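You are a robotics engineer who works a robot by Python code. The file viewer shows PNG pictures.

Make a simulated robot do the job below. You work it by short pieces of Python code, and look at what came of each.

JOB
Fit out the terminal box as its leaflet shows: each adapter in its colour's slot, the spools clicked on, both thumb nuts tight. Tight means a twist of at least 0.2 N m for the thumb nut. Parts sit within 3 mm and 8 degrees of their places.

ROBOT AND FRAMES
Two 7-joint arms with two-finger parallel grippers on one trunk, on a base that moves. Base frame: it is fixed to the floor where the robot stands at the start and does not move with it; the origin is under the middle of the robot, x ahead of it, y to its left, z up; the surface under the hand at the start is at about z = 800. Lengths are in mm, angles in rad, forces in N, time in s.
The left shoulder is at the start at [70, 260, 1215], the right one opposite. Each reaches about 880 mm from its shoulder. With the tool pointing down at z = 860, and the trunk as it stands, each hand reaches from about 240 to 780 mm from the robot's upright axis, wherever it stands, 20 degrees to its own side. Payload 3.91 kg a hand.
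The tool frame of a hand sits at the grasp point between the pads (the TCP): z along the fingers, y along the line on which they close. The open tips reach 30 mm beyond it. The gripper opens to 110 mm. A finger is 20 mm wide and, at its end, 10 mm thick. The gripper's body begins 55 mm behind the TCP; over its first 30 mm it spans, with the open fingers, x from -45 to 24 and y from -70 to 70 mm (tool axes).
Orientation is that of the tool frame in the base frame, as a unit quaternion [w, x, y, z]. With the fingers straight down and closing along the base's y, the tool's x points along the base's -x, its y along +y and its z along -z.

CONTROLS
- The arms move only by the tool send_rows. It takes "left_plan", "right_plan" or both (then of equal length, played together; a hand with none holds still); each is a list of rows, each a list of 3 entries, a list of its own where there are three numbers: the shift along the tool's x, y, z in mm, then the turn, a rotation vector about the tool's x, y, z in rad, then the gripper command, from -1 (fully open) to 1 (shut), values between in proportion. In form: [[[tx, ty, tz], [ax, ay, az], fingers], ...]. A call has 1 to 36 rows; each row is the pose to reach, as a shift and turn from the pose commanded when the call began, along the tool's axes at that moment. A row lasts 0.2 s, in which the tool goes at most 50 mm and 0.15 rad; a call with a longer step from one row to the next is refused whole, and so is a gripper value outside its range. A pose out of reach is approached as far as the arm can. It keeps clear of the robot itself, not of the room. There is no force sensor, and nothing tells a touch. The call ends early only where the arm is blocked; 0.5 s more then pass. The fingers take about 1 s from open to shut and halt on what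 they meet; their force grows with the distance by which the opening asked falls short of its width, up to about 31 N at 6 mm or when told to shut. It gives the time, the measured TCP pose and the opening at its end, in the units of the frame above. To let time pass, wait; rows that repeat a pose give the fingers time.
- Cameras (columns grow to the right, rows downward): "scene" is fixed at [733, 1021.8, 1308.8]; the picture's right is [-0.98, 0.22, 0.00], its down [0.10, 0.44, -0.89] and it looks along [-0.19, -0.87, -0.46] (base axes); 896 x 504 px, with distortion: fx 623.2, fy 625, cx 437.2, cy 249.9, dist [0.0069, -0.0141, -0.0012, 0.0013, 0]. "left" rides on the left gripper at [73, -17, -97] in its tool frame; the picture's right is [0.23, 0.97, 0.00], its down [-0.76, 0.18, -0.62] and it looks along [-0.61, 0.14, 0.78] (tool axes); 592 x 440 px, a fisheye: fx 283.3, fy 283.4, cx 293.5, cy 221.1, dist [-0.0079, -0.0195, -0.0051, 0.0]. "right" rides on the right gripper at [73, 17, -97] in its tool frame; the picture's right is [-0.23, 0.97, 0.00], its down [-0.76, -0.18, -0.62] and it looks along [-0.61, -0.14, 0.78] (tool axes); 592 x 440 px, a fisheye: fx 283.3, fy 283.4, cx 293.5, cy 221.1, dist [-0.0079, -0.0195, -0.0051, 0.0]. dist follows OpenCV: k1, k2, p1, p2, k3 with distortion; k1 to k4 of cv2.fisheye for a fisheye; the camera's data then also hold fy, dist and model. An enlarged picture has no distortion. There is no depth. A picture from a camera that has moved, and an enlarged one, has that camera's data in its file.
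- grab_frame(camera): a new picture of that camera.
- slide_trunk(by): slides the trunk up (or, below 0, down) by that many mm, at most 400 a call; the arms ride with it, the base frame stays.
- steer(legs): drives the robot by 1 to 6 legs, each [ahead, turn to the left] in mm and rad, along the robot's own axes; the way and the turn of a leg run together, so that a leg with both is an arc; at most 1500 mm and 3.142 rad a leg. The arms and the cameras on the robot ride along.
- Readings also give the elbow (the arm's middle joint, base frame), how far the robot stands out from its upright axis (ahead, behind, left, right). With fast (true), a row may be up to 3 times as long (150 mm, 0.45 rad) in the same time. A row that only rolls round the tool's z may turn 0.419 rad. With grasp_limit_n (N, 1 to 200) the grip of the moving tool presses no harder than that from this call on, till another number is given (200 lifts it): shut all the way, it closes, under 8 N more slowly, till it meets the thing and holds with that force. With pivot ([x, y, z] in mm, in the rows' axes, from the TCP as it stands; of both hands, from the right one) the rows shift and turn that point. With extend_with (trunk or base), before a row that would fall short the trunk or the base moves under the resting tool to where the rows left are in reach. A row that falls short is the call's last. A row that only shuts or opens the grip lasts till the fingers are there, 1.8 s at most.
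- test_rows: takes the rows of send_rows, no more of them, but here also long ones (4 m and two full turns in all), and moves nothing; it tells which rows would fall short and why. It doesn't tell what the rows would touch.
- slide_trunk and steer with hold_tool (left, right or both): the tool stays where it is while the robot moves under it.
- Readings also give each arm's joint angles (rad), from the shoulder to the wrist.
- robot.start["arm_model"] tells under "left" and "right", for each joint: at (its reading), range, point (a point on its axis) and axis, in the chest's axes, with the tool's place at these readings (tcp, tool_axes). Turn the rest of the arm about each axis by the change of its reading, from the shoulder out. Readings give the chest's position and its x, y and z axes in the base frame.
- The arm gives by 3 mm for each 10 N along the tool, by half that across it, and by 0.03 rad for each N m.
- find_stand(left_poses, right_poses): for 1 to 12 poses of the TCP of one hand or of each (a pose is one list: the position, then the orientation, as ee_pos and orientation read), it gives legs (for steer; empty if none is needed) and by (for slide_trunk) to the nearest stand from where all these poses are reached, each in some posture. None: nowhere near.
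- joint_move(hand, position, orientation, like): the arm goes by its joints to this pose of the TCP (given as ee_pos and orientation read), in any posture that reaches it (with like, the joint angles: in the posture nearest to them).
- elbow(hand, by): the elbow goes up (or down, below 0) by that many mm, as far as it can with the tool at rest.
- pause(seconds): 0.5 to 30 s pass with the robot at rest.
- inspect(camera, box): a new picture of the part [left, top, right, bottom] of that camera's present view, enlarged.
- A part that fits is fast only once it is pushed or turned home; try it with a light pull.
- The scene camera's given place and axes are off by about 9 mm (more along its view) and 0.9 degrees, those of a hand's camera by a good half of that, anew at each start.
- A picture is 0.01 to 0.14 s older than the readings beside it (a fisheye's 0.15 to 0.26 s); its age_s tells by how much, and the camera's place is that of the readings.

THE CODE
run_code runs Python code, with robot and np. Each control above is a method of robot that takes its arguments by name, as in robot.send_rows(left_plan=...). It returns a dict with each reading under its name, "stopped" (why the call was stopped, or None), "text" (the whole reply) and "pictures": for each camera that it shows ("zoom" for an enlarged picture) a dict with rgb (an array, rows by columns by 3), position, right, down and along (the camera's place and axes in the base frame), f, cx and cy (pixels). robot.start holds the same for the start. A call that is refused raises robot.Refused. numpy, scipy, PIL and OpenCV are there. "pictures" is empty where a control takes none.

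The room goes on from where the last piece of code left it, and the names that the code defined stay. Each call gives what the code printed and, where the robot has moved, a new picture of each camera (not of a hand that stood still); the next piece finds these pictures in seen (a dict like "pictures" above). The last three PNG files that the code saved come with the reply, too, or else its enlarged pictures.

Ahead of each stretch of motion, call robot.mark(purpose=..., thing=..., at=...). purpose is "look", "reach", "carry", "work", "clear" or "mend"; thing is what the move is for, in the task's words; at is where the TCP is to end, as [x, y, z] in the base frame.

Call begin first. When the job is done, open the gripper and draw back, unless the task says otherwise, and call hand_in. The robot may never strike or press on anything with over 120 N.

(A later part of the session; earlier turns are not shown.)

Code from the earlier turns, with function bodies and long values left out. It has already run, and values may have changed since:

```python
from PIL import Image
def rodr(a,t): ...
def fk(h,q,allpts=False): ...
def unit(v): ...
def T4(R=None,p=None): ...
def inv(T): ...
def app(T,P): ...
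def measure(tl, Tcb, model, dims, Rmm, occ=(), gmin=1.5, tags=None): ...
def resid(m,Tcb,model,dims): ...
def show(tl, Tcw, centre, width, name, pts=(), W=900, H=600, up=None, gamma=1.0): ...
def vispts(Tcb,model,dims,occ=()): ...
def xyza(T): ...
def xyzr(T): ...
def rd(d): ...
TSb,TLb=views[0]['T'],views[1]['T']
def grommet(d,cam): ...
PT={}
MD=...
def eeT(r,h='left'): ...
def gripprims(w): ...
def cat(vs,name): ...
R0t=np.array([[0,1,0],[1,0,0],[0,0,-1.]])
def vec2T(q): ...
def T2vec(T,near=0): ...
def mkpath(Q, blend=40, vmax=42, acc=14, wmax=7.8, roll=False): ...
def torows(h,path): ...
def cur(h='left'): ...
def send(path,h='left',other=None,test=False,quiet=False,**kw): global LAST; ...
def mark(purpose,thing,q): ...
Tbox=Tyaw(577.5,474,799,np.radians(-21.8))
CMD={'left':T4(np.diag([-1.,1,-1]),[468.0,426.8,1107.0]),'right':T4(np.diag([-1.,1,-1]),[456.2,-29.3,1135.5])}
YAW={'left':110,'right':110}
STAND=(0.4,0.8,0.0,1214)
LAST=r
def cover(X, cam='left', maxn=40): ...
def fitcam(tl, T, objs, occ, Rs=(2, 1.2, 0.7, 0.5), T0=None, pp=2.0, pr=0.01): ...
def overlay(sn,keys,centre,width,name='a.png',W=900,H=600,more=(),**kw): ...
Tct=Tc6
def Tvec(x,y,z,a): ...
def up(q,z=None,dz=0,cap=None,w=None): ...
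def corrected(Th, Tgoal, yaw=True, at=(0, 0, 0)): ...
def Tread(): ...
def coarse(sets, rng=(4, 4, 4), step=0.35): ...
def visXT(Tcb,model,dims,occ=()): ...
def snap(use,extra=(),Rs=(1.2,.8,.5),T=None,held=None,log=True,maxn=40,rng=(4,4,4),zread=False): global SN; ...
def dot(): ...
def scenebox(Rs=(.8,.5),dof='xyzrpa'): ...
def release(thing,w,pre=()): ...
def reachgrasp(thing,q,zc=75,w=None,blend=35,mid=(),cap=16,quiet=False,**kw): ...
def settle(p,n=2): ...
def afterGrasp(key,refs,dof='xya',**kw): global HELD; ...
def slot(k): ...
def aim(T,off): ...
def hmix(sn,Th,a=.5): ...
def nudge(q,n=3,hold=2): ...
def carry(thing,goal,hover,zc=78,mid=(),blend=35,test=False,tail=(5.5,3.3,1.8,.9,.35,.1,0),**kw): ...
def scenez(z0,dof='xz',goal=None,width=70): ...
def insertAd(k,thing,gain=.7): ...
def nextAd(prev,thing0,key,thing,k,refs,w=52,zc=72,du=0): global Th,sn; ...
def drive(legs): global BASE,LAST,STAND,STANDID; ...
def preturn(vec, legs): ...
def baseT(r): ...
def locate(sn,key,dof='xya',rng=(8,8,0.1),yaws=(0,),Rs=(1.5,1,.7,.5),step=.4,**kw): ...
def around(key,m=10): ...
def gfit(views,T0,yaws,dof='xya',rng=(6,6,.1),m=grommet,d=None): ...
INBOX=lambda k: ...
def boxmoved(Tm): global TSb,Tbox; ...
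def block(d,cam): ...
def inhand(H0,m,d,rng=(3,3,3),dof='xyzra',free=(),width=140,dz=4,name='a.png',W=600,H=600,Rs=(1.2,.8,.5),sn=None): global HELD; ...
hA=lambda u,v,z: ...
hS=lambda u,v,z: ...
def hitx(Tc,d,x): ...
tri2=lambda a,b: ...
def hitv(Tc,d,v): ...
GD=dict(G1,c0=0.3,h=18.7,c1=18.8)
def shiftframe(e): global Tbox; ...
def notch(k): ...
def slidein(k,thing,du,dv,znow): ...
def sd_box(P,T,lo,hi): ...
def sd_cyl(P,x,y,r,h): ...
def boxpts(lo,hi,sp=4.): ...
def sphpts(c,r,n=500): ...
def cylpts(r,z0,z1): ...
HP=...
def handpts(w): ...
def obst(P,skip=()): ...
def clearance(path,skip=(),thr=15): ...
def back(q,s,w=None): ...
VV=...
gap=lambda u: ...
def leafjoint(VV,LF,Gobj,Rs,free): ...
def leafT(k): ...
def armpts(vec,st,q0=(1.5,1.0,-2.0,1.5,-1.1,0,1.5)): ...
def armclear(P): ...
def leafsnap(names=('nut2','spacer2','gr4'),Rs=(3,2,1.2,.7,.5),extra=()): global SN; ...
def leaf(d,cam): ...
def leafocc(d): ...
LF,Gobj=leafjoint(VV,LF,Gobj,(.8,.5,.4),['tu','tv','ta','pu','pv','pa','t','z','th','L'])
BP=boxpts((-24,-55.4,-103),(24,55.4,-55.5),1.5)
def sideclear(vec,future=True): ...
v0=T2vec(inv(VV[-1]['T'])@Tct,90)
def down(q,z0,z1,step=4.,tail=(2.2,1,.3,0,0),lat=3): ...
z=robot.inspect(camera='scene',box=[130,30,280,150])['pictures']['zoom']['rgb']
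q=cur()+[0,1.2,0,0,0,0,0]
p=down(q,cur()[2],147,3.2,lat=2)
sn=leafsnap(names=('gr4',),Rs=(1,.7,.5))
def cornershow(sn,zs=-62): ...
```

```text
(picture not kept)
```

```python
def leafedge(T,tl,w):
    oc=[(T@To,pr) for To,pr in leafocc(LF)]+[(Tct,gripprims(w+1.5))];return oc
def leafres(sn,T,R=1.):
    m=measure(sn['tl'],T,leaf,LF,R,leafedge(T,sn['tl'],sn['w']));g=leaf(LF,inv(T)[:3,3]);P=g.out()[0][m['ids']];tg=np.array(g.tags)[m['ids']];rs=resid(m,T,leaf,LF)
    for k in ('t','tb','p','pb'):
        print(k,[(z0,int(((tg==k)&(P[:,2]>=z0)&(P[:,2]<z0+40)).sum()),round(float(np.median(np.abs(rs[(tg==k)&(P[:,2]>=z0)&(P[:,2]<z0+40)]))),2)) for z0 in range(0,280,40) if ((tg==k)&(P[:,2]>=z0)&(P[:,2]<z0+40)).any()])
leafres(sn,sn['T'],1.5)
for v in ([511.7,-354.9,146.5,89.45,-6.85,-.1,0],):
    T0=Tct@inv(vec2T(v));objs=[(np.eye(4),leaf,LF),(PT['gr4'],*MD['gr4'])]
    T=fitcam(sn['tl'],T0,objs,lambda T:leafedge(T,0,sn['w']),(1,.7,.5,.5));v=T2vec(inv(T)@Tct,90);print(fitcam.info,v,sideclear(v));leafres(sn,T)
sn2=dict(sn,T=T);cornershow(sn2)
```

```text
t [(0, 111, 0.01)]
tb []
p [(0, 28, 0.02)]
pb []
n 342/484 med 0.036 inl 0.96 [ 513.27 -354.83  146.48   89.45   -6.51   -0.01] [1.   2.36]
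t [(0, 111, 0.01)]
tb []
p [(0, 28, 0.02)]
pb []
at 250 s; pictures: a.png, z.png
```

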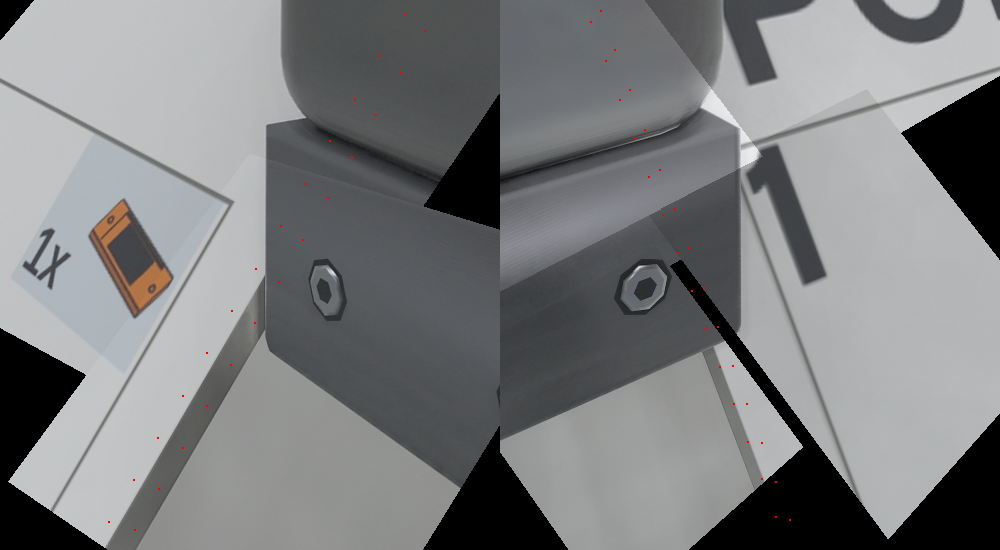

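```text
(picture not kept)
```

```python
def leafocc(d):
    out=[]
    for k,(y0,y1) in (('t',(.9,420)),('p',(-420,-.9))):
        Tl=Tvec(d[k+'u'],d[k+'v'],d['z'],d[k+'a']/5)@T4(rodr([0,1,0],np.radians(d['t']/5)));out.append((Tl,[('b',np.array([1.0,y0,2]),np.array([d['th']-1.0,y1,300]))]*3))
    return out
def leafsnap(names=('gr4',),Rs=(1,.7,.5,.4),off=None,extra=()):
    global SN
    r=LAST;w=r['left_width'];Tc=CMD['left'].copy();T0=Tct@inv(vec2T(cur()+np.r_[LOFF if off is None else off,0]))
    def occ(T): return [(T@To,pr) for To,pr in leafocc(LF)]+[(Tct,gripprims(w+1.5))]+[(T@PT[k],MD[k][0](MD[k][1],np.array([0,0,500.])).prims) for k in names]
    objs=[(np.eye(4),leaf,LF)]+[(PT[k],*MD[k]) for k in names]
    XT=[visXT(T0@To,m,d,occ(T0)) for To,m,d in objs];X=np.concatenate([x[0] for x in XT])
    tl=cover(np.concatenate([X]+[np.reshape(e,(-1,3)) for e in extra]),maxn=60)
    sh=coarse([(tl,X,np.concatenate([x[1] for x in XT]),T0[:3,:3])],(2.5,2.5,2.5),.25)
    T=fitcam(tl,T0@T4(p=sh),objs,occ,Rs)
    SN=dict(tl=tl,T=T,T0=T0,w=w,occ=occ(T),cmd=Tc,r={k:v for k,v in r.items() if k!='pictures'},vec=T2vec(inv(T)@Tct,YAW['left']))
    print(len(tl),'tiles',fitcam.info,'seen',SN['vec'],'seen-cmd',SN['vec']-cur()[:6],'seen-read',SN['vec']-T2vec(inv(Tbox)@eeT(r),YAW['left']));return SN
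LOFF=np.array([.8,0,-.7,-.6,.35,-.2])
sn=leafsnap();print(sideclear(sn['vec']));leafres(sn,sn['T'])
VV.append(dict(tl=sn['tl'],T=sn['T'],T0=sn['T'].copy(),w=sn['w'],pp=2.,pr=.01))
LF,Gobj=leafjoint(VV,LF,Gobj,(.8,.5,.4),['tu','tv','ta','pu','pv','pa','t','z','th'])
print(rd(LF));print({k:xyza(T) for k,T in Gobj.items()})
for k in Gobj: PT[k]=Gobj[k].copy()
for u in (470,480,500,510): g=gap(u);print(u,np.round(g,2),round(g[0]-g[1],2),round(np.mean(g),2))
for v in VV[-3:]: print(T2vec(inv(v['T'])@Tct,90))
sn['T']=VV[-1]['T'];sn['vec']=T2vec(inv(sn['T'])@Tct,90);print(sideclear(sn['vec']));leafres(sn,sn['T']);cornershow(sn)
```

```text
18 tiles n 521/726 med 0.046 inl 0.97 seen [ 512.15 -355.22  147.01   89.39   -6.89   -0.16] seen-cmd [ 1.55 -0.52  0.01 -0.66  0.31 -0.26] seen-read [-1.46  2.31  1.09 -0.14  0.18  0.14]
[1.66 1.61]
t [(0, 122, 0.02), (40, 12, 0.05), (80, 11, 0.02), (120, 12, 0.06), (160, 11, 0.08), (200, 9, 0.09)]
tb [(0, 5, 0.03), (40, 12, 0.25), (80, 12, 0.1), (120, 11, 0.08), (160, 12, 0.06), (200, 7, 0.05)]
p [(0, 29, 0.03), (120, 12, 0.04), (160, 11, 0.01), (200, 6, 0.02)]
pb [(80, 2, 0.06), (120, 11, 0.04), (160, 12, 0.05), (200, 5, 0.02)]
[208, 56, 215, 144, 282, 362, 366, 322] med [0.03, 0.03, 0.02, 0.02, 0.05, 0.02, 0.03, 0.02]
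{'tu': 347.48, 'tv': -299.96, 'ta': 4.76, 'pu': 361.02, 'pv': -409.29, 'pa': -6.82, 't': 150.1, 'L': 303.0, 'z': 4.97, 'ph': 2.2, 'th': 2.93}
{'spacer2': array([ 343.73, -342.78,    0.  ,    0.  ]), 'nut2': array([ 385.29, -356.06,    0.  ,    0.  ]), 'gr4': array([ 510.64, -361.95,    0.  ,   88.26])}
470 [-297.92 -411.88] 113.96 -354.9
480 [-297.75 -412.12] 114.36 -354.94
500 [-297.42 -412.59] 115.17 -355.01
510 [-297.25 -412.83] 115.58 -355.04
[ 344.53 -345.1   204.3    89.46   -6.66   -0.14]
[ 510.84 -355.91  197.04   89.43   -6.8    -0.15]
[ 512.14 -354.94  146.65   89.44   -6.8    -0.16]
[1.65 1.62]
t [(0, 122, 0.02), (40, 12, 0.04), (80, 11, 0.0), (120, 12, 0.03), (160, 11, 0.03), (200, 9, 0.02)]
tb [(0, 5, 0.13), (40, 12, 0.19), (80, 12, 0.01), (120, 11, 0.01), (160, 12, 0.02), (200, 7, 0.02)]
p [(0, 29, 0.01), (120, 12, 0.06), (160, 11, 0.03), (200, 6, 0.03)]
pb [(80, 2, 0.01), (120, 11, 0.0), (160, 12, 0.07), (200, 5, 0.04)]
at 250 s; pictures: a.png, z.png
```

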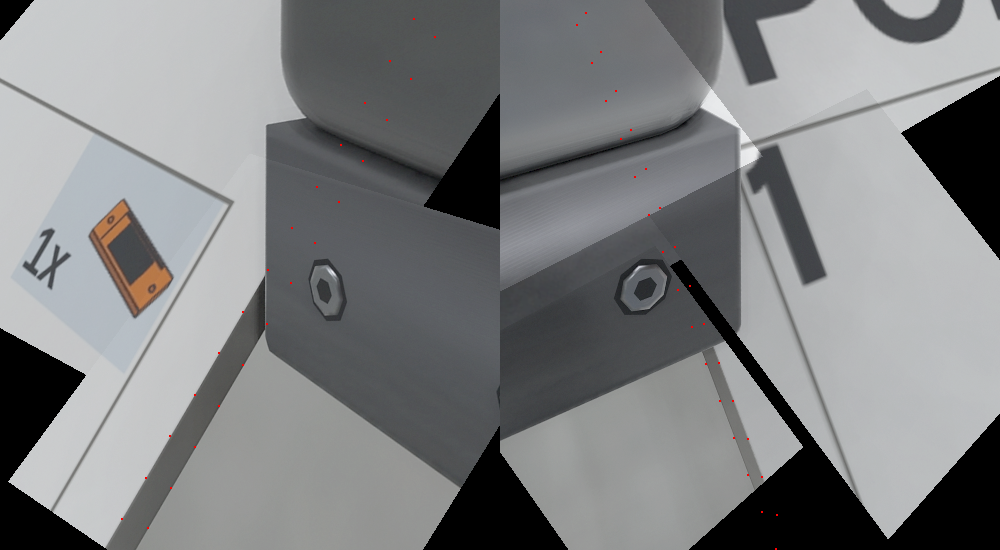

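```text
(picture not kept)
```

```python
LOFF=np.r_[sn['vec']-cur()[:6]];TR=[(cur(),sn['vec'])]
q=cur()+[-.2,.2,0,0,0,0,0]
p=down(q,cur()[2],112,4.5,lat=8);print(p[:,2])
r=send(p)
sn=leafsnap();print(sideclear(sn['vec']));TR.append((cur(),sn['vec']));cornershow(sn,-80)
```

```text
[145.32 142.12 138.13 134.14 130.15 126.16 122.18 118.19 114.2  113.   112.3  112.   112.  ]
t 252.8 stop None | read [ 512.43 -357.29  111.92   89.53   -7.09   -0.19] w 26.9 | read-cmd [ 2.03 -2.79 -0.08 -0.52  0.11 -0.29] | q [ 1.75  0.66 -2.18  1.   -1.11  0.3   2.29] chest z 1227.4
19 tiles n 491/706 med 0.037 inl 0.99 seen [ 511.82 -354.15  111.31   89.42   -6.81   -0.15] seen-cmd [ 1.42  0.35 -0.69 -0.63  0.39 -0.25] seen-read [-0.61  3.15 -0.61 -0.11  0.28  0.04]
[0.82 2.44]
at 253 s; pictures: scene, left, a.png, z.png
```

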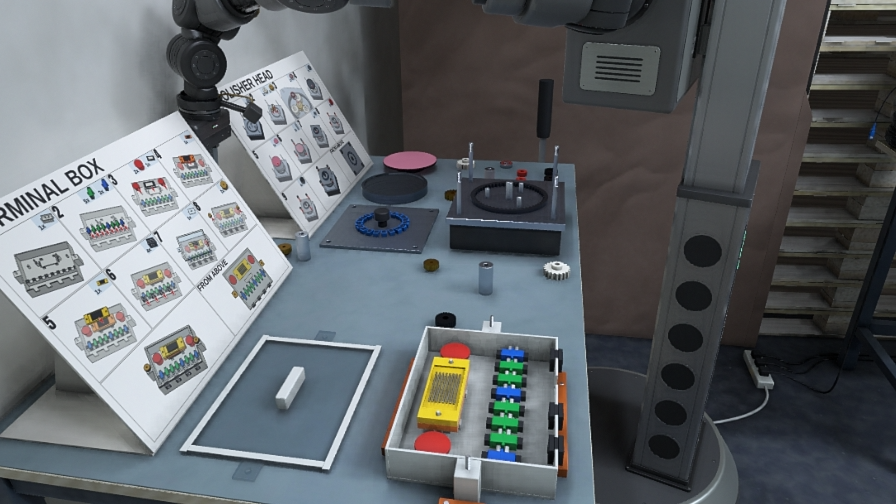

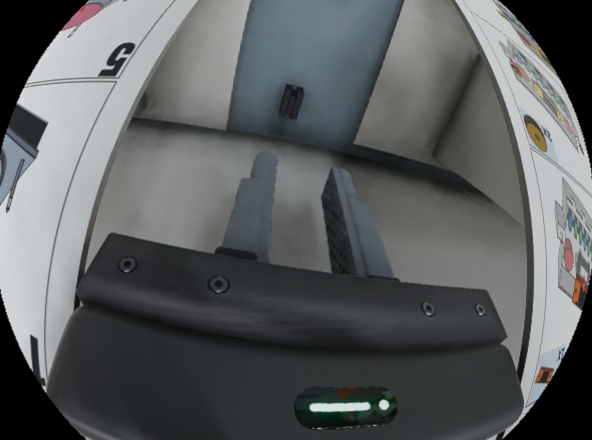

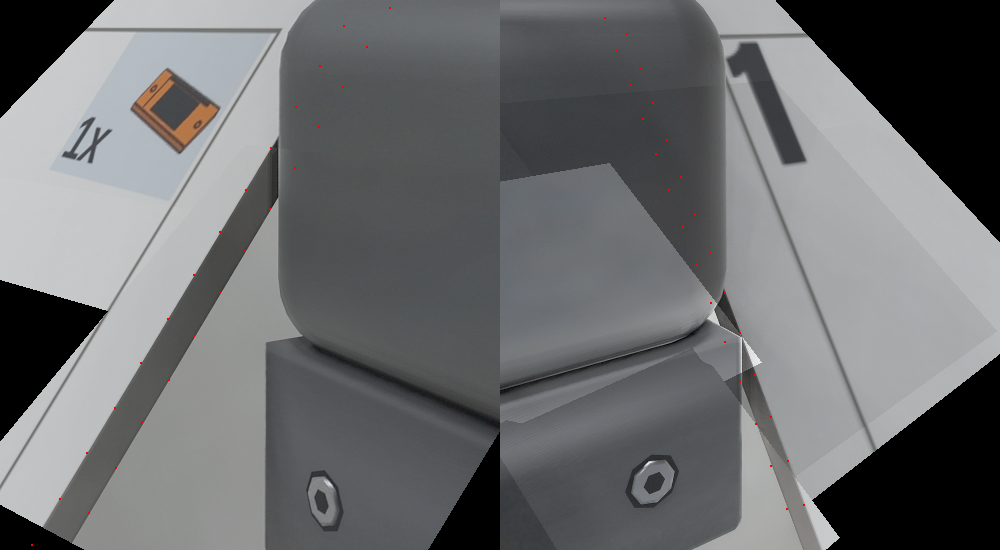

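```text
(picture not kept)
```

```python
qj=np.array(LAST['left_joint angles']);P_,R_,pts,axs=fk('left',qj,True)
Tt=vec2T(np.r_[sn['vec'],0]);Tcb_=Tt@inv(T4(R_,P_));print('pts',app(Tcb_,pts)[3:].round(1));print('axes',(axs@Tcb_[:3,:3].T)[3:].round(2))
J6=app(Tcb_,pts)[5];A6=Tcb_[:3,:3]@axs[5];J5=app(Tcb_,pts)[4];A5=Tcb_[:3,:3]@axs[4]
def ringpts(c,a,r,n=72):
    e=unit(np.cross(a,[0.01,0.02,1]));f=np.cross(a,e);t=np.linspace(0,2*np.pi,n,endpoint=False);return c+r*(np.cos(t)[:,None]*e+np.sin(t)[:,None]*f)
W6=[np.r_[ringpts(J6+A6*40,A6,41),ringpts(J6-A6*40,A6,41)],ringpts(J6,unit(J6-inv(TSb)[:3,3]),54)]
tl=cover(app(TSb,np.r_[W6[0],W6[1],J6+np.random.RandomState(0).uniform(-70,70,(200,3))]),'scene')
show(tl,TSb,J6,220,'a.png',[app(TSb,x) for x in W6],1000,1000,gamma=.55);dot()
```

```text
pts [[ 257.  -278.7  466. ]
 [ 461.8 -371.8  401.4]
 [ 485.8 -354.5  329.8]
 [ 492.3 -354.3  275.2]]
axes [[-0.05  0.49 -0.87]
 [-0.59 -0.71 -0.37]
 [-0.74  0.66 -0.09]
 [-0.12 -0.    0.99]]
at 253 s; pictures: a.png, z.png
```

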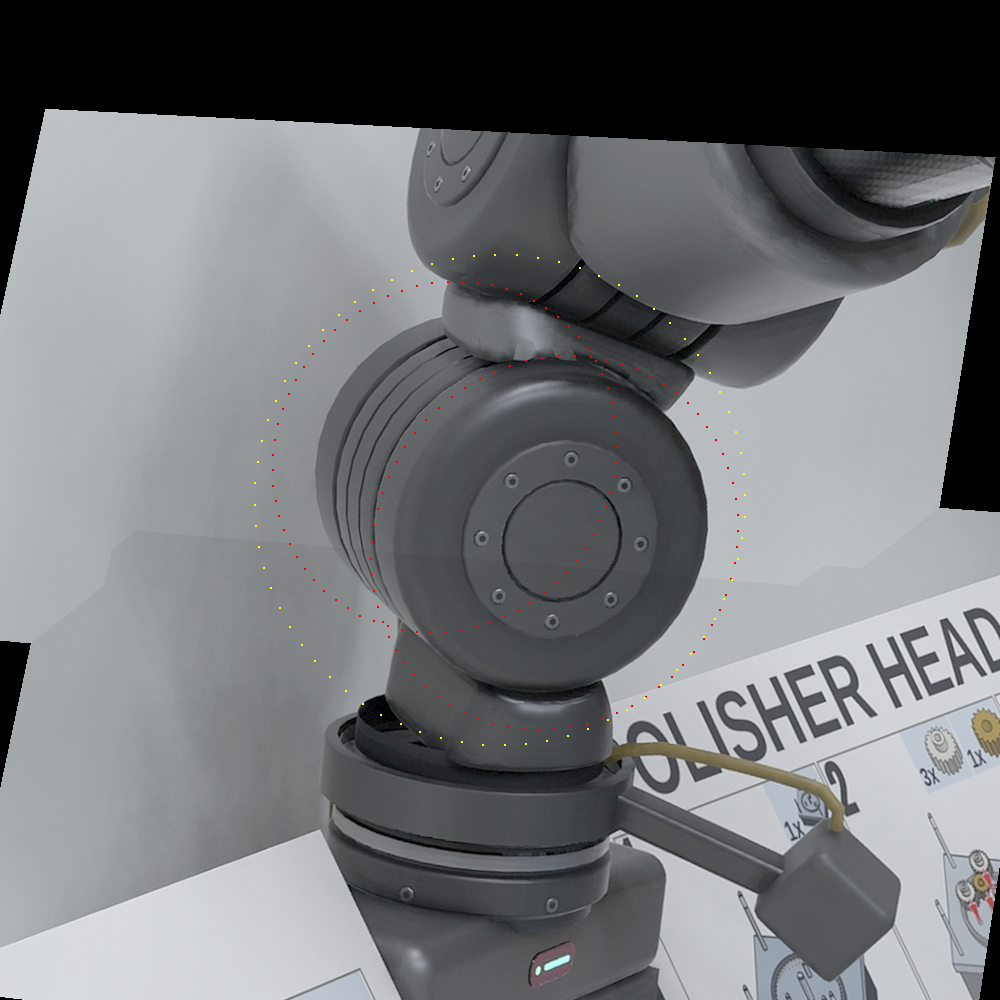

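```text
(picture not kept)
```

```python
LOFF=np.r_[sn['vec']-cur()[:6]]
for rl in (-1.6,1.6): print(rl,app(vec2T([511.2,-361.9,5,89.4,-7,rl,28]),[0,0,-190.]))
HP['wrist']=sphpts((0,0,-190),53.5,1500)
c=cur();q1=c+[-.1,-.6,0,0,0,0,0]
rl=[r_ for r_ in (-1.6,1.6) if app(vec2T([511.2,-361.9,5,89.4,-7,r_,28]),[0,0,-190.])[1]>-360][0]
goal=np.array([511.2,-361.8,5,c[3]+LOFF[3],c[4]+LOFF[4],rl,28]);qg=goal-np.r_[LOFF,0];qg[1]+=.25
p1=down(q1,c[2],74,4.5,tail=(0,),lat=2)
zs=[68,60,51,42,33,25,18,13,9.5,7.3,6.2,5.8,5.7];P=[]
for z in zs:
    f=np.clip((74-z)/(74-25),0,1);f=(1-np.cos(np.pi*f))/2;x=q1+f*(qg-q1);x[2]=z;P.append(x)
path=np.r_[p1,P];print(path.round(1));print(clearance(path+np.r_[LOFF,0],thr=14));send(path,test=True);dot()
```

```text
-1.6 [ 484.34 -367.76  223.28]
1.6 [ 484.46 -355.48  223.28]
[[ 510.4 -354.8  110.3   90.    -7.2    0.1   28. ]
 [ 510.3 -355.1  107.    90.    -7.2    0.1   28. ]
 [ 510.3 -355.1  102.8   90.    -7.2    0.1   28. ]
 [ 510.3 -355.1   98.7   90.    -7.2    0.1   28. ]
 [ 510.3 -355.1   94.6   90.    -7.2    0.1   28. ]
 [ 510.3 -355.1   90.5   90.    -7.2    0.1   28. ]
 [ 510.3 -355.1   86.4   90.    -7.2    0.1   28. ]
 [ 510.3 -355.1   82.2   90.    -7.2    0.1   28. ]
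 [ 510.3 -355.1   78.1   90.    -7.2    0.1   28. ]
 [ 510.3 -355.1   74.    90.    -7.2    0.1   28. ]
 [ 510.3 -355.3   68.    90.    -7.2    0.2   28. ]
 [ 510.2 -356.4   60.    90.    -7.2    0.4   28. ]
 [ 510.1 -358.2   51.    90.    -7.2    0.9   28. ]
 [ 509.9 -360.1   42.    90.    -7.2    1.4   28. ]
 [ 509.8 -361.5   33.    90.    -7.2    1.7   28. ]
 [ 509.8 -361.9   25.    90.    -7.2    1.8   28. ]
 [ 509.8 -361.9   18.    90.    -7.2    1.8   28. ]
 [ 509.8 -361.9   13.    90.    -7.2    1.8   28. ]
 [ 509.8 -361.9    9.5   90.    -7.2    1.8   28. ]
 [ 509.8 -361.9    7.3   90.    -7.2    1.8   28. ]
 [ 509.8 -361.9    6.2   90.    -7.2    1.8   28. ]
 [ 509.8 -361.9    5.8   90.    -7.2    1.8   28. ]
 [ 509.8 -361.9    5.7   90.    -7.2    1.8   28. ]]
{('body', 'leaf_t'): (1.1, 0), ('body', 'leaf_p'): (1.3, 11), ('motor', 'wall'): (7.9, 0), ('wrist', 'wall'): (13.8, 0), ('wrist', 'leaf_t'): (4.0, 15), ('wrist', 'leaf_p'): (3.8, 22), ('fing', 'gr4'): (5.6, 22), ('fing', 'table'): (3.1, 22)}
23 rows; every row is in reach
at 253 s; pictures: scene, z.png
```

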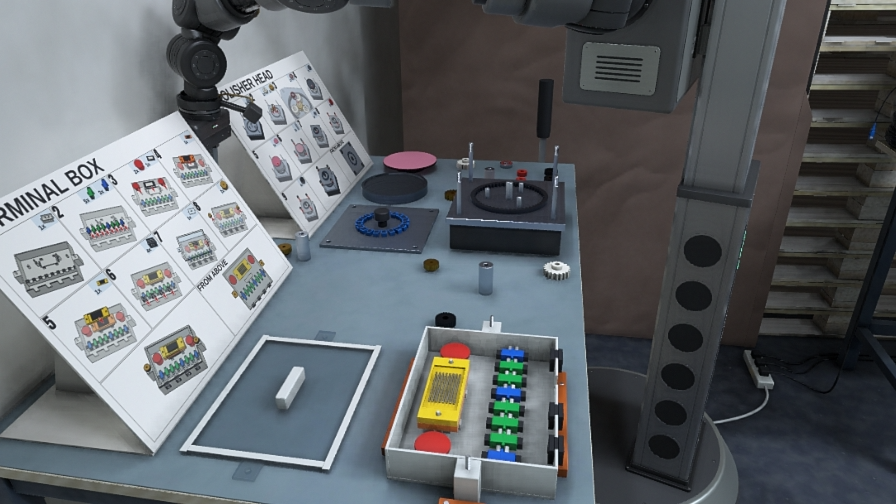

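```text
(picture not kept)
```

```python
q1=c+[-.1,-.5,0,0,0,0,0]
p1=down(q1,c[2],53,5,tail=(0,),lat=2)
zs=[47.5,42,36.5,31,25.5,20,15,11,8.2,6.6,5.9,5.7];P=[]
for z in zs:
    f=np.clip((53-z)/(53-24),0,1);f=(1-np.cos(np.pi*f))/2;x=q1+f*(qg-q1);x[2]=z;P.append(x)
path=np.r_[p1,P];cl=clearance(path+np.r_[LOFF,0],thr=10);print(cl);PATHIN=path.copy()
if min(v[0] for v in cl.values())>.9:
    mark('reach','grommet',goal);r=send(np.r_[path,[path[-1]]])
    sn=leafsnap();overlay(sn,['gr4'],[510,-362,10],70,'a.png',800,600,gamma=.7);dot()
```

```text
{('body', 'leaf_t'): (1.1, 0), ('body', 'leaf_p'): (1.9, 8), ('motor', 'wall'): (7.9, 0), ('wrist', 'leaf_t'): (4.0, 17), ('wrist', 'leaf_p'): (3.8, 24), ('fing', 'gr4'): (5.6, 24), ('fing', 'table'): (3.1, 24)}
t 258.1 stop None | read [ 512.21 -364.13    5.43   89.75   -7.16    1.45] w 26.9 | read-cmd [ 2.44 -2.23 -0.27 -0.3   0.04 -0.4 ] | q [ 1.51  0.62 -2.13  0.86 -0.95  0.28  2.27] chest z 1227.4
9 tiles n 262/657 med 0.026 inl 0.98 seen [ 511.64 -361.42    5.18   89.66   -6.97    1.76] seen-cmd [ 1.86  0.49 -0.52 -0.39  0.23 -0.08] seen-read [-0.58  2.72 -0.25 -0.08  0.19  0.31]
at 258 s; pictures: scene, left, a.png, z.png
```

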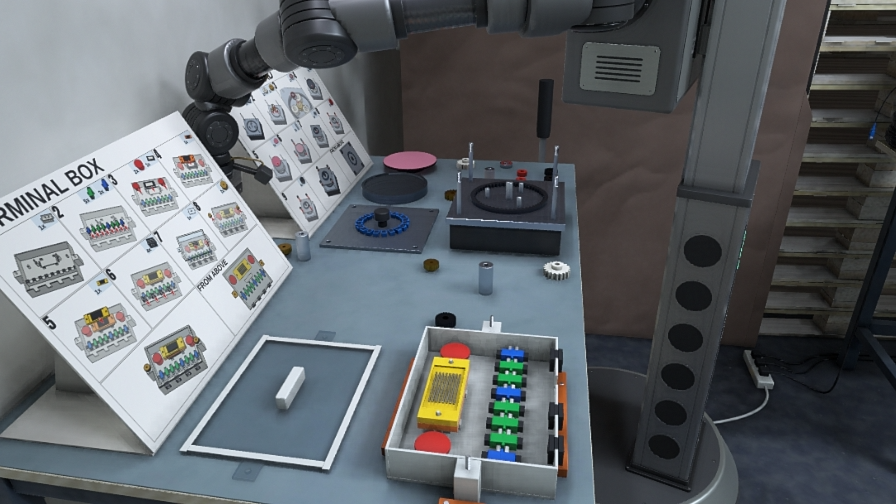

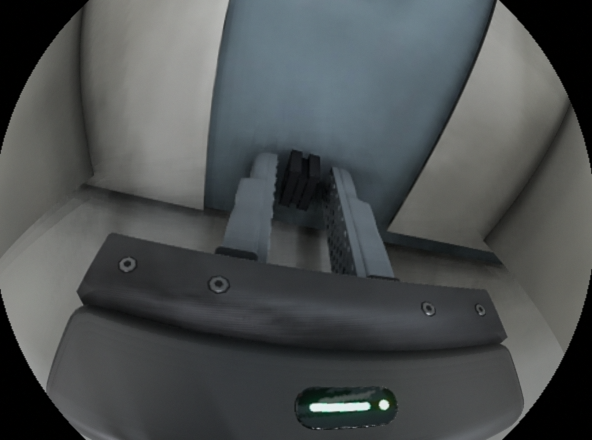

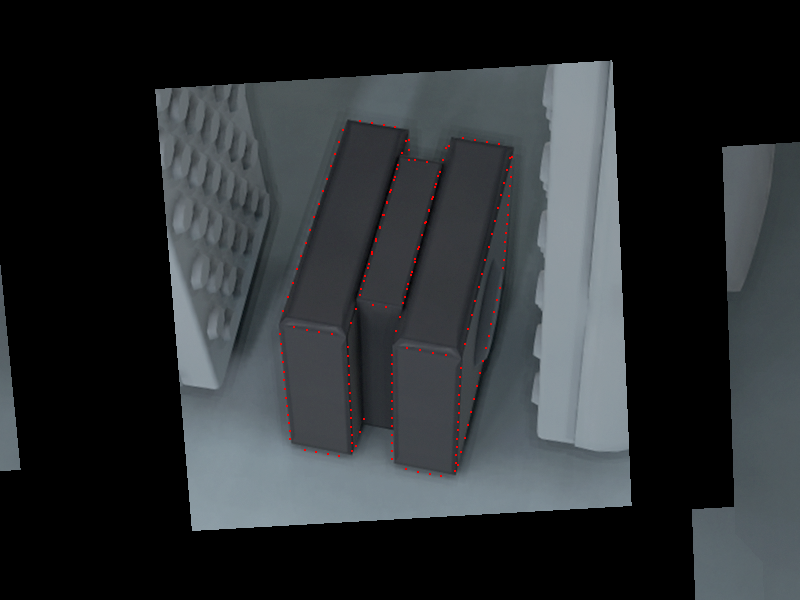

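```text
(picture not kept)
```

```python
q=cur();q[6]=0;mark('reach','grommet',q);r=send([q])
T0=PT.pop('gr4');H0=inv(vec2T(np.r_[sn['vec'],0]))@T0;print(H0[:3,3])
if 12.5<r['left_width']<15.5:
    c=cur();q1=np.array([510.2,-355.2,0,c[3],-7.2,.1,0]);P=[]
    for z in (7,10,15,21,28,35,41,46,49.5,51.3,52,52.2,52.2):
        f=np.clip((z-8)/(44-8),0,1);f=(1-np.cos(np.pi*f))/2;x=c+f*(q1-c);x[2]=z;P.append(x)
    mark('carry','grommet',[-83.5,-25,27,0,-7,0,0]);r=send(P)
    sn=leafsnap(names=());print(sideclear(sn['vec'],'up'));leafres(sn,sn['T'])
    s2=inhand(H0,grommet,GD,width=60,dz=10);dot()
```

```text
t 258.9 stop None | read [ 512.26 -364.28    5.24   89.75   -7.18    1.56] w 13.8 | read-cmd [ 2.48 -2.38 -0.46 -0.3   0.02 -0.28] | q [ 1.51  0.62 -2.13  0.86 -0.95  0.28  2.27] chest z 1227.4
[ 1.61 -0.38 35.03]
t 261.6 stop None | read [ 511.77 -356.68   51.72   89.89   -7.09   -0.16] w 13.8 | read-cmd [ 1.57 -1.48 -0.48 -0.16  0.11 -0.26] | q [ 1.61  0.64 -2.16  0.94 -1.02  0.27  2.29] chest z 1229.9
16 tiles n 215/520 med 0.025 inl 1.00 seen [ 510.88 -355.25   51.14   89.84   -6.76   -0.15] seen-cmd [ 0.68 -0.05 -1.06 -0.21  0.44 -0.25] seen-read [-0.89  1.43 -0.58 -0.06  0.33  0.02]
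[2.18 1.03]
t [(0, 62, 0.01), (40, 6, 0.03), (80, 11, 0.03), (120, 3, 0.04)]
tb [(40, 11, 0.04), (80, 12, 0.03), (120, 5, 0.03)]
p [(0, 40, 0.02), (40, 6, 0.11), (80, 11, 0.1), (120, 12, 0.09)]
pb [(40, 10, 0.18), (80, 12, 0.21), (120, 11, 0.04), (160, 2, 0.05)]
n [146] of [152] med 0.079 inl 0.77
in tool [ 2.61 -0.08 31.1 ] as upright [ 6.78 -1.84  1.1 ]
at 262 s; pictures: scene, left, a.png, z.png
```

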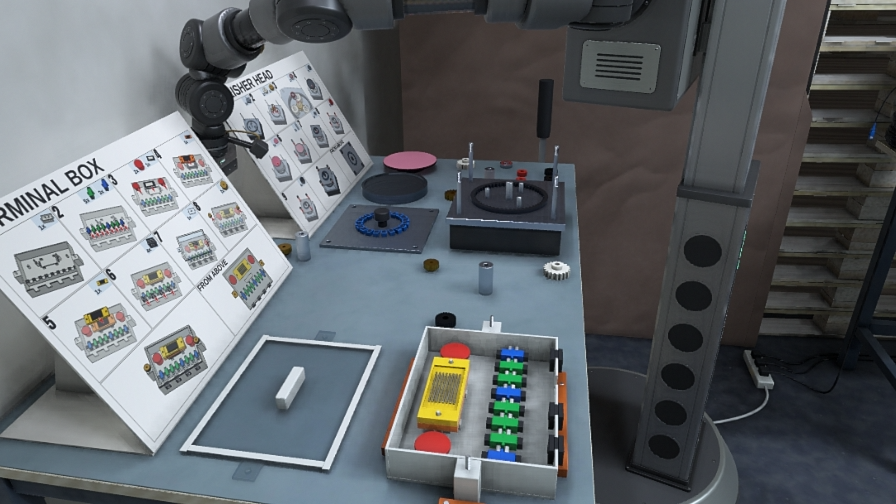

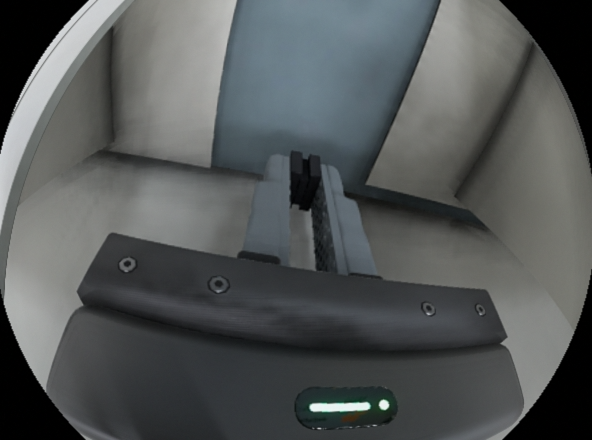

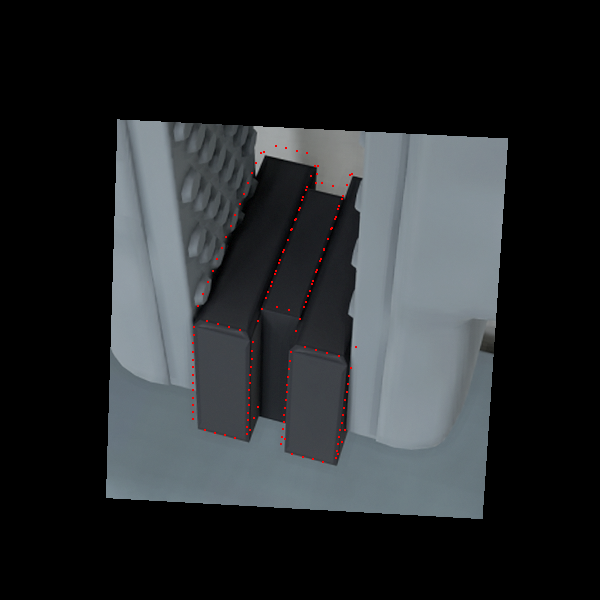

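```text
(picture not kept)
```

```python
H1=H0.copy();H1[1,3]=0
s2=inhand(H1,grommet,GD,rng=(.8,.8,.8),width=50,dz=10,sn=s2,Rs=(.6,.4,.3))
LOFF=np.r_[sn['vec']-cur()[:6]]
q=cur()+[.3,.5,0,0,0,0,0]
p=down(q,cur()[2],105,4.5,lat=2);r=send(p)
sn=leafsnap(names=());print(sideclear(sn['vec'],'up'));dot()
```

```text
n [121] of [127] med 0.063 inl 0.94
in tool [ 0.56  0.76 35.94] as upright [ 7.47 -1.82  1.09] 
t 265.1 stop None | read [ 512.46 -356.52  104.62   89.89   -7.09   -0.16] w 13.8 | read-cmd [ 1.96 -1.82 -0.38 -0.16  0.11 -0.26] | q [ 1.71  0.67 -2.14  0.98 -1.13  0.28  2.27] chest z 1229.9
19 tiles n 287/499 med 0.030 inl 1.00 seen [ 511.57 -354.13  102.91   89.86   -6.73   -0.15] seen-cmd [ 1.07  0.57 -2.09 -0.19  0.47 -0.25] seen-read [-0.88  2.39 -1.71 -0.03  0.35  0.02]
[1.08 2.3 ]
at 265 s; pictures: scene, left, a.png, z.png
```

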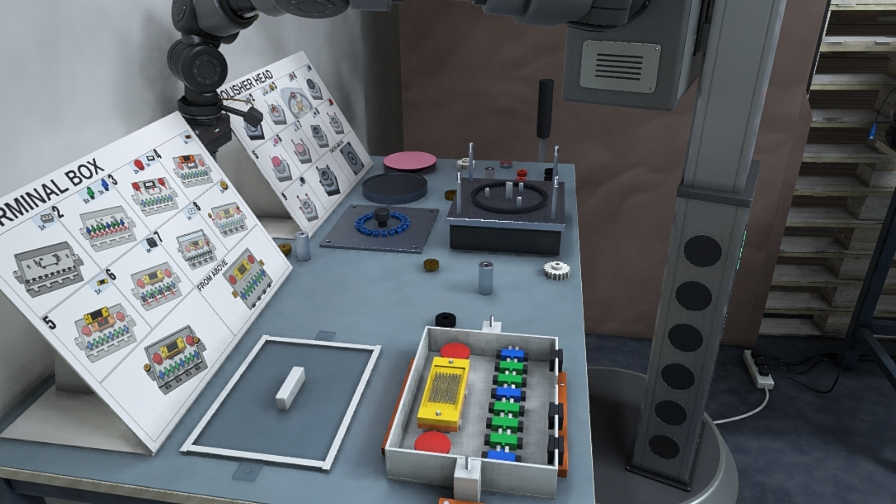

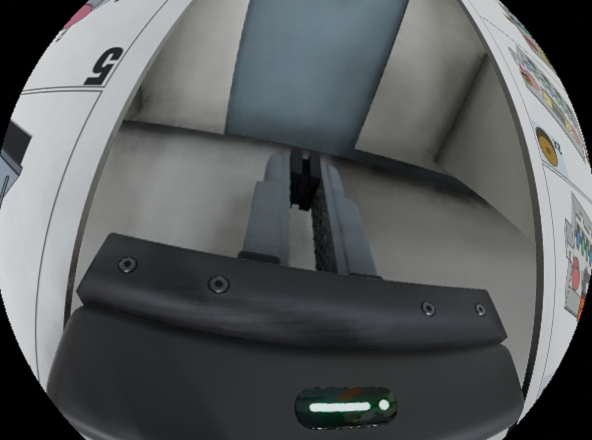

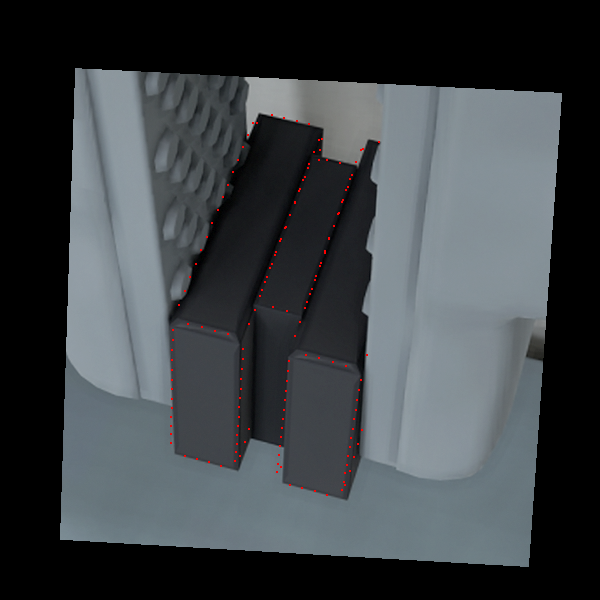

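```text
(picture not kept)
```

```python
poses=dict(notch=[-83,-25,27,0,-7,0,0],notchH=[-83,-25,110,0,-7,0,0],lid=[231,2,8,0,0,0,0],lidH=[231,2,80,0,0,0,0],lidP=[0,0,50,0,0,0,0],n1=[119,-336,3,0,0,0,0],n2=[385,-356,3,0,0,0,0],n2H=[385,-356,70,0,0,0,0],sL=[0,122,48,0,0,0,0],sLH=[0,122,90,0,0,0,0],sR=[0,-122,48,0,0,0,0])
for hd in (-10,-13,-16,-19,-22):
    print('heading',hd)
    for k,v in poses.items():
        q,err,mg,P=armpts(v,(118.3,-.5,np.radians(hd),1225));print('   %-7s'%k,q,'err %.1f'%err,'minmargin %.2f j%d'%(mg[:6].min(),mg[:6].argmin()+1),'elb',P[3].round())
```

```text
heading -10
   notch   [ 0.72  1.61 -1.17  2.01 -1.12 -0.04  0.17] err 0.0 minmargin 0.34 j5 elb [-293.   36.  421.]
   notchH  [-0.01  1.91 -0.49  2.13 -0.94  0.15  0.3 ] err 0.0 minmargin 0.38 j4 elb [-281.   21.  535.]
   lid     [ 1.44  0.71 -1.86  0.84 -1.22  0.17 -0.02] err 0.0 minmargin 0.24 j5 elb [ 14. -60. 377.]
   lidH    [ 1.64  0.75 -1.99  0.99 -1.28  0.25  0.07] err 0.0 minmargin 0.19 j5 elb [  5. -48. 432.]
   lidP    [ 1.41  1.41 -1.68  1.87 -1.32 -0.1   0.25] err 0.0 minmargin 0.14 j5 elb [-222.   39.  407.]
   n1      [ 1.51  0.48 -2.    2.02 -1.18 -0.24  1.31] err 0.0 minmargin 0.29 j5 elb [  74. -126.  392.]
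   n2      [ 1.47 -0.17 -2.49  0.46 -0.96  0.71  0.72] err 0.0 minmargin 0.08 j3 elb [ 136. -352.  362.]
   n2H     [ 1.59 -0.12 -2.28  0.56 -1.16  0.6   0.61] err 0.0 minmargin 0.28 j2 elb [ 141. -335.  413.]
   sL      [ 1.42  1.38 -1.7   1.35 -1.3   0.03 -0.22] err 0.0 minmargin 0.16 j5 elb [-211.   39.  406.]
   sLH     [ 1.63  1.4  -1.8   1.38 -1.41  0.04 -0.21] err 0.0 minmargin 0.06 j5 elb [-216.   39.  424.]
   sR      [ 1.53  1.25 -1.87  2.23 -1.31 -0.22  0.76] err 0.0 minmargin 0.16 j5 elb [-163.   32.  409.]
heading -13
   notch   [ 0.53  1.7  -1.11  2.03 -0.98 -0.02  0.18] err 0.0 minmargin 0.48 j4 elb [-277.   34.  450.]
   notchH  [ 0.14  1.96 -0.73  2.15 -0.86  0.15  0.28] err 0.0 minmargin 0.36 j4 elb [-270.   14.  550.]
   lid     [ 1.44  0.82 -1.84  0.94 -1.22  0.14  0.01] err 0.0 minmargin 0.25 j5 elb [ 13. -48. 380.]
   lidH    [ 1.65  0.86 -1.98  1.07 -1.28  0.21  0.09] err 0.0 minmargin 0.18 j5 elb [  4. -38. 433.]
   lidP    [ 1.22  1.5  -1.49  1.9  -1.32 -0.11  0.24] err 0.0 minmargin 0.14 j5 elb [-222.   38.  407.]
   n1      [ 1.51  0.54 -2.    2.07 -1.19 -0.27  1.35] err 0.0 minmargin 0.28 j5 elb [  85. -123.  390.]
   n2      [ 1.46 -0.06 -2.18  0.5  -1.15  0.45  0.55] err 0.0 minmargin 0.32 j5 elb [ 150. -335.  364.]
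   n2H     [ 1.59  0.02 -2.08  0.69 -1.24  0.4   0.59] err 0.0 minmargin 0.22 j5 elb [ 154. -307.  418.]
   sL      [ 1.29  1.47 -1.55  1.38 -1.31  0.02 -0.23] err 0.0 minmargin 0.16 j5 elb [-210.   38.  406.]
   sLH     [ 1.49  1.49 -1.62  1.4  -1.44  0.02 -0.23] err 0.0 minmargin 0.03 j5 elb [-217.   39.  418.]
   sR      [ 1.46  1.34 -1.8   2.27 -1.33 -0.23  0.76] err 0.0 minmargin 0.14 j5 elb [-163.   33.  405.]
heading -16
   notch   [ 0.48  1.79 -1.19  2.05 -0.84 -0.    0.17] err 0.0 minmargin 0.46 j4 elb [-258.   30.  476.]
   notchH  [ 0.3   1.99 -0.94  2.16 -0.82  0.15  0.25] err 0.0 minmargin 0.35 j4 elb [-264.    9.  557.]
   lid     [ 1.43  0.92 -1.82  1.02 -1.22  0.11  0.04] err 0.0 minmargin 0.25 j5 elb [ 12. -38. 382.]
   lidH    [ 1.66  0.96 -1.97  1.14 -1.29  0.18  0.11] err 0.0 minmargin 0.17 j5 elb [  3. -29. 433.]
   lidP    [ 0.87  1.58 -1.18  1.93 -1.27 -0.1   0.24] err 0.0 minmargin 0.20 j5 elb [-219.   36.  419.]
   n1      [ 1.5   0.61 -2.    2.12 -1.19 -0.29  1.38] err 0.0 minmargin 0.27 j5 elb [  95. -121.  388.]
   n2      [ 1.45  0.09 -1.95  0.64 -1.23  0.23  0.53] err 0.0 minmargin 0.24 j5 elb [ 163. -304.  367.]
   n2H     [ 1.61  0.14 -2.03  0.85 -1.24  0.32  0.66] err 0.0 minmargin 0.22 j5 elb [ 164. -282.  425.]
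   sL      [ 1.02  1.55 -1.31  1.41 -1.28  0.04 -0.23] err 0.0 minmargin 0.19 j5 elb [-208.   36.  411.]
   sLH     [ 1.05  1.58 -1.2   1.43 -1.42  0.02 -0.23] err 0.0 minmargin 0.04 j5 elb [-216.   37.  421.]
   sR      [ 1.33  1.43 -1.67  2.3  -1.34 -0.24  0.75] err 0.0 minmargin 0.13 j5 elb [-164.   33.  402.]
heading -19
   notch   [ 0.47  1.85 -1.3   2.06 -0.71  0.01  0.16] err 0.0 minmargin 0.45 j4 elb [-238.   25.  497.]
   notchH  [ 0.43  2.04 -1.12  2.17 -0.79  0.15  0.23] err 0.0 minmargin 0.34 j4 elb [-259.    2.  564.]
   lid     [ 1.41  1.02 -1.8   1.09 -1.21  0.09  0.06] err 0.0 minmargin 0.25 j5 elb [ 11. -31. 383.]
   lidH    [ 1.66  1.06 -1.95  1.2  -1.31  0.15  0.12] err 0.0 minmargin 0.16 j5 elb [  3. -23. 432.]
   lidP    [ 0.48  1.7  -0.94  1.96 -1.1  -0.06  0.25] err 0.0 minmargin 0.36 j5 elb [-206.   33.  453.]
   n1      [ 1.49  0.68 -2.    2.17 -1.2  -0.32  1.41] err 0.0 minmargin 0.26 j5 elb [ 105. -119.  386.]
   n2      [ 1.46  0.22 -1.92  0.81 -1.22  0.17  0.61] err 0.0 minmargin 0.24 j5 elb [ 173. -279.  372.]
   n2H     [ 1.62  0.25 -2.01  0.98 -1.23  0.27  0.73] err 0.0 minmargin 0.23 j5 elb [ 174. -264.  430.]
   sL      [ 0.61  1.65 -1.04  1.45 -1.15  0.11 -0.19] err 0.0 minmargin 0.31 j5 elb [-199.   34.  435.]
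   sLH     [ 0.07  1.8  -0.63  1.54 -1.02  0.25 -0.08] err 0.0 minmargin 0.45 j5 elb [-190.   27.  496.]
   sR      [ 1.08  1.52 -1.43  2.33 -1.33 -0.26  0.74] err 0.0 minmargin 0.14 j5 elb [-164.   32.  405.]
heading -22
   notch   [ 0.46  1.91 -1.41  2.07 -0.59  0.02  0.15] err 0.0 minmargin 0.44 j4 elb [-217.   18.  515.]
   notchH  [ 0.52  2.09 -1.27  2.17 -0.75  0.15  0.19] err 0.0 minmargin 0.34 j4 elb [-252.   -6.  570.]
   lid     [ 1.39  1.12 -1.76  1.15 -1.21  0.07  0.07] err 0.0 minmargin 0.25 j5 elb [ 11. -26. 384.]
   lidH    [ 1.66  1.15 -1.93  1.25 -1.32  0.12  0.12] err 0.0 minmargin 0.14 j5 elb [  2. -18. 430.]
   lidP    [ 0.39  1.8  -1.01  1.99 -0.93 -0.03  0.26] err 0.0 minmargin 0.53 j4 elb [-186.   25.  487.]
   n1      [ 1.47  0.75 -1.99  2.22 -1.21 -0.35  1.44] err 0.0 minmargin 0.25 j5 elb [ 115. -117.  383.]
   n2      [ 1.47  0.33 -1.91  0.95 -1.21  0.13  0.67] err 0.0 minmargin 0.26 j5 elb [ 183. -261.  377.]
   n2H     [ 1.63  0.36 -2.    1.09 -1.23  0.24  0.78] err 0.0 minmargin 0.24 j5 elb [ 183. -249.  434.]
   sL      [ 0.4   1.75 -1.04  1.5  -0.95  0.21 -0.11] err 0.0 minmargin 0.51 j5 elb [-179.   28.  469.]
   sLH     [ 0.15  1.88 -0.87  1.57 -0.86  0.3  -0.03] err 0.0 minmargin 0.61 j5 elb [-172.   18.  520.]
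   sR      [ 0.67  1.61 -1.09  2.35 -1.24 -0.27  0.71] err 0.0 minmargin 0.17 j4 elb [-159.   30.  424.]
at 265 s; pictures: none, as the robot has not moved
```

```python
H1=T4(R0t.T)@Tvec(0,0,0,0)
Tg=inv(vec2T([0,0,0,90,-7.2,0,0]))@Tvec(0,0,0,90);Tg[:3,3]=[1.3,0,35.2]
print(xyzr(T4(R0t)@Tg),xyzr(T4(R0t)@H0))
s2=inhand(Tg,grommet,GD,rng=(.8,.8,.8),width=50,dz=10,sn=s2,Rs=(.6,.4,.3))
q=cur()+[0,-.5,0,0,0,0,0]
p=down(q,cur()[2],190,5,tail=(0,),lat=2)
legs=[[0,float(np.radians(26.7))]]
pre=preturn([-83,-25,105,0,-7.2,0,0],legs);print(pre)
top=p[-1];p2=mkpath([top,up(top,206),[420,-352,206,top[3],-7.2,0,0],list(pre)],[8,60])
print(len(p),len(p2));print(p2[:8].round(1));print(clearance(p2+np.r_[LOFF,0],thr=25));send(np.r_[p,p2],test=True);dot()
```

```text
[  0.    1.3 -35.2   7.2   0.    0. ] [ -0.38   1.61 -35.03   6.99  -1.68  -1.3 ]
n [131] of [136] med 0.049 inl 0.96
in tool [ 1.64 -0.24 33.12] as upright [ 5.82 -0.03  0.39] 
[ 160.45 -165.25  105.    -26.7    -7.2     0.      0.  ]
18 21
[[ 510.5 -355.2  196.4   90.    -7.2    0.1    0. ]
 [ 498.  -354.8  206.    90.    -7.2    0.1    0. ]
 [ 466.1 -353.6  206.    90.    -7.2    0.1    0. ]
 [ 426.5 -349.   204.2   87.9   -7.2    0.     0. ]
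 [ 399.4 -337.2  198.    80.8   -7.2    0.     0. ]
 [ 382.8 -325.2  191.5   73.3   -7.2    0.     0. ]
 [ 366.3 -313.3  185.1   65.9   -7.2    0.     0. ]
 [ 349.7 -301.4  178.6   58.4   -7.2    0.     0. ]]
{('body', 'leaf_t'): (12.9, 0), ('body', 'leaf_p'): (14.1, 0), ('motor', 'wall'): (8.6, 0), ('ring', 'wall'): (22.2, 0), ('wrist', 'wall'): (14.2, 0)}
39 rows; left hand would fall short: row 31, 32, 33, 34, 35, 36 (row 31: joint 3, 5 at its end (1 is at the shoulder); short by 17.0 mm and 0.105 rad; another posture of the arm reaches the last pose; with extend_with the robot looks for a place from which the rows are in reach)
at 265 s; pictures: scene, a.png, z.png
```

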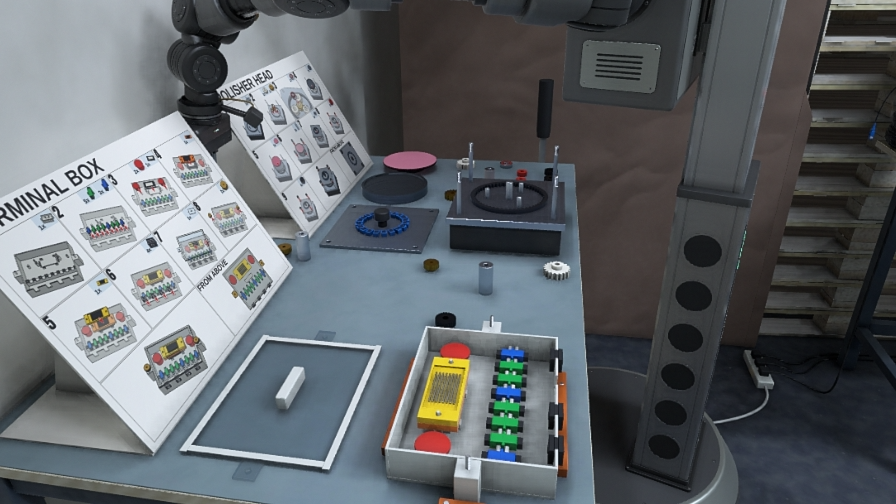

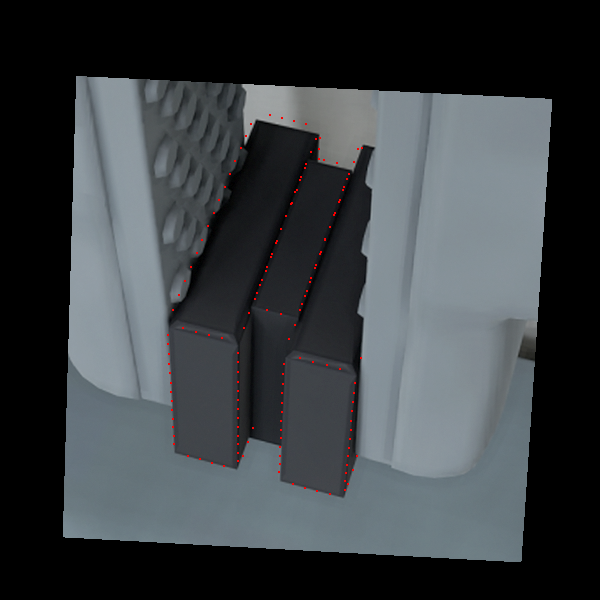

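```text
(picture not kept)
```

```python
def tst(vs,hd):
    lg=[[0,float(np.radians(hd)-STAND[2])]]
    P=[top,up(top,206),[420,-352,206,top[3],-7.2,0,0]]+[preturn(v,lg) for v in vs]
    t=robot.test_rows(left_plan=torows('left',np.array(P,float)));return t['text'][:330]
for hd in (0,-4,-8,-13):
    print(hd,'notch',tst([[-83,-25,85,0,-7.2,0,0],[-83,-25,25,0,-7.2,0,0]],hd))
    print(hd,'lid',tst([[231,2,70,0,0,0,0],[231,2,8,0,0,0,0],[231,2,80,0,0,0,0],[0,0,80,0,0,0,0],[0,0,50,0,0,0,0]],hd))
    print(hd,'sL',tst([[119,-336,70,0,0,0,0],[119,-336,3,0,0,0,0],[119,-336,85,0,0,0,0],[0,122,85,0,0,0,0],[0,122,46,0,0,0,0]],hd))
    print(hd,'n2',tst([[385,-356,70,0,0,0,0],[385,-356,3,0,0,0,0],[385,-356,85,0,0,0,0],[0,-122,85,0,0,0,0],[0,-122,46,0,0,0,0]],hd))
dot()
```

```text
0 notch every row is in reach
0 lid every row is in reach
0 sL every row is in reach
0 n2 left hand would fall short: row 4, 5, 6 (row 4: joint 3 at its end (1 is at the shoulder); short by 46.0 mm and 0.209 rad; another posture of the arm reaches the last pose; with extend_with the robot looks for a place from which the rows are in reach)
-4 notch every row is in reach
-4 lid every row is in reach
-4 sL every row is in reach
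-4 n2 left hand would fall short: row 4, 5, 6 (row 4: joint 3 at its end (1 is at the shoulder); short by 20.0 mm and 0.105 rad; another posture of the arm reaches the last pose; with extend_with the robot looks for a place from which the rows are in reach)
-8 notch every row is in reach
-8 lid every row is in reach
-8 sL every row is in reach
-8 n2 left hand would fall short: row 5 (row 5: joint 3 at its end (1 is at the shoulder); short by 23.0 mm and 0.0 rad; another posture of the arm reaches the last pose; with extend_with the robot looks for a place from which the rows are in reach)
-13 notch every row is in reach
-13 lid every row is in reach
-13 sL every row is in reach
-13 n2 every row is in reach
at 265 s; pictures: scene, z.png
```

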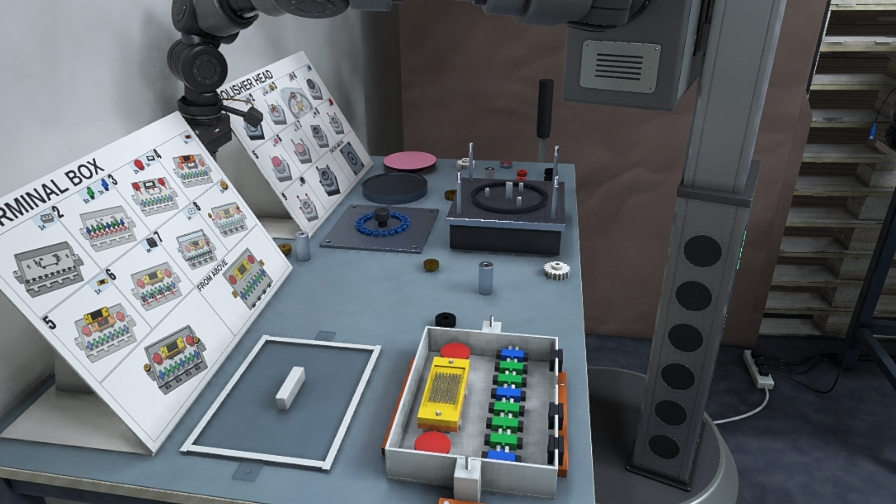

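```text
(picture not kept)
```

```python
for hd in (-13,-11,-6,0):
    lg=[[0,float(np.radians(hd)-STAND[2])]]
    for zz in (80,):
        pre=preturn([-83,-25,zz,0,-7.2,0,0],lg)
        p2=mkpath([top,up(top,206),[420,-352,206,top[3],-7.2,0,0],list(pre),up(pre,24)],[8,60,.1]);print(hd,zz,end=' ');send(np.r_[[top],p2],test=True)
dot()
```

```text
-13 80 23 rows; every row is in reach
-11 80 23 rows; every row is in reach
-6 80 24 rows; every row is in reach
0 80 24 rows; every row is in reach
at 265 s; pictures: scene, z.png
```

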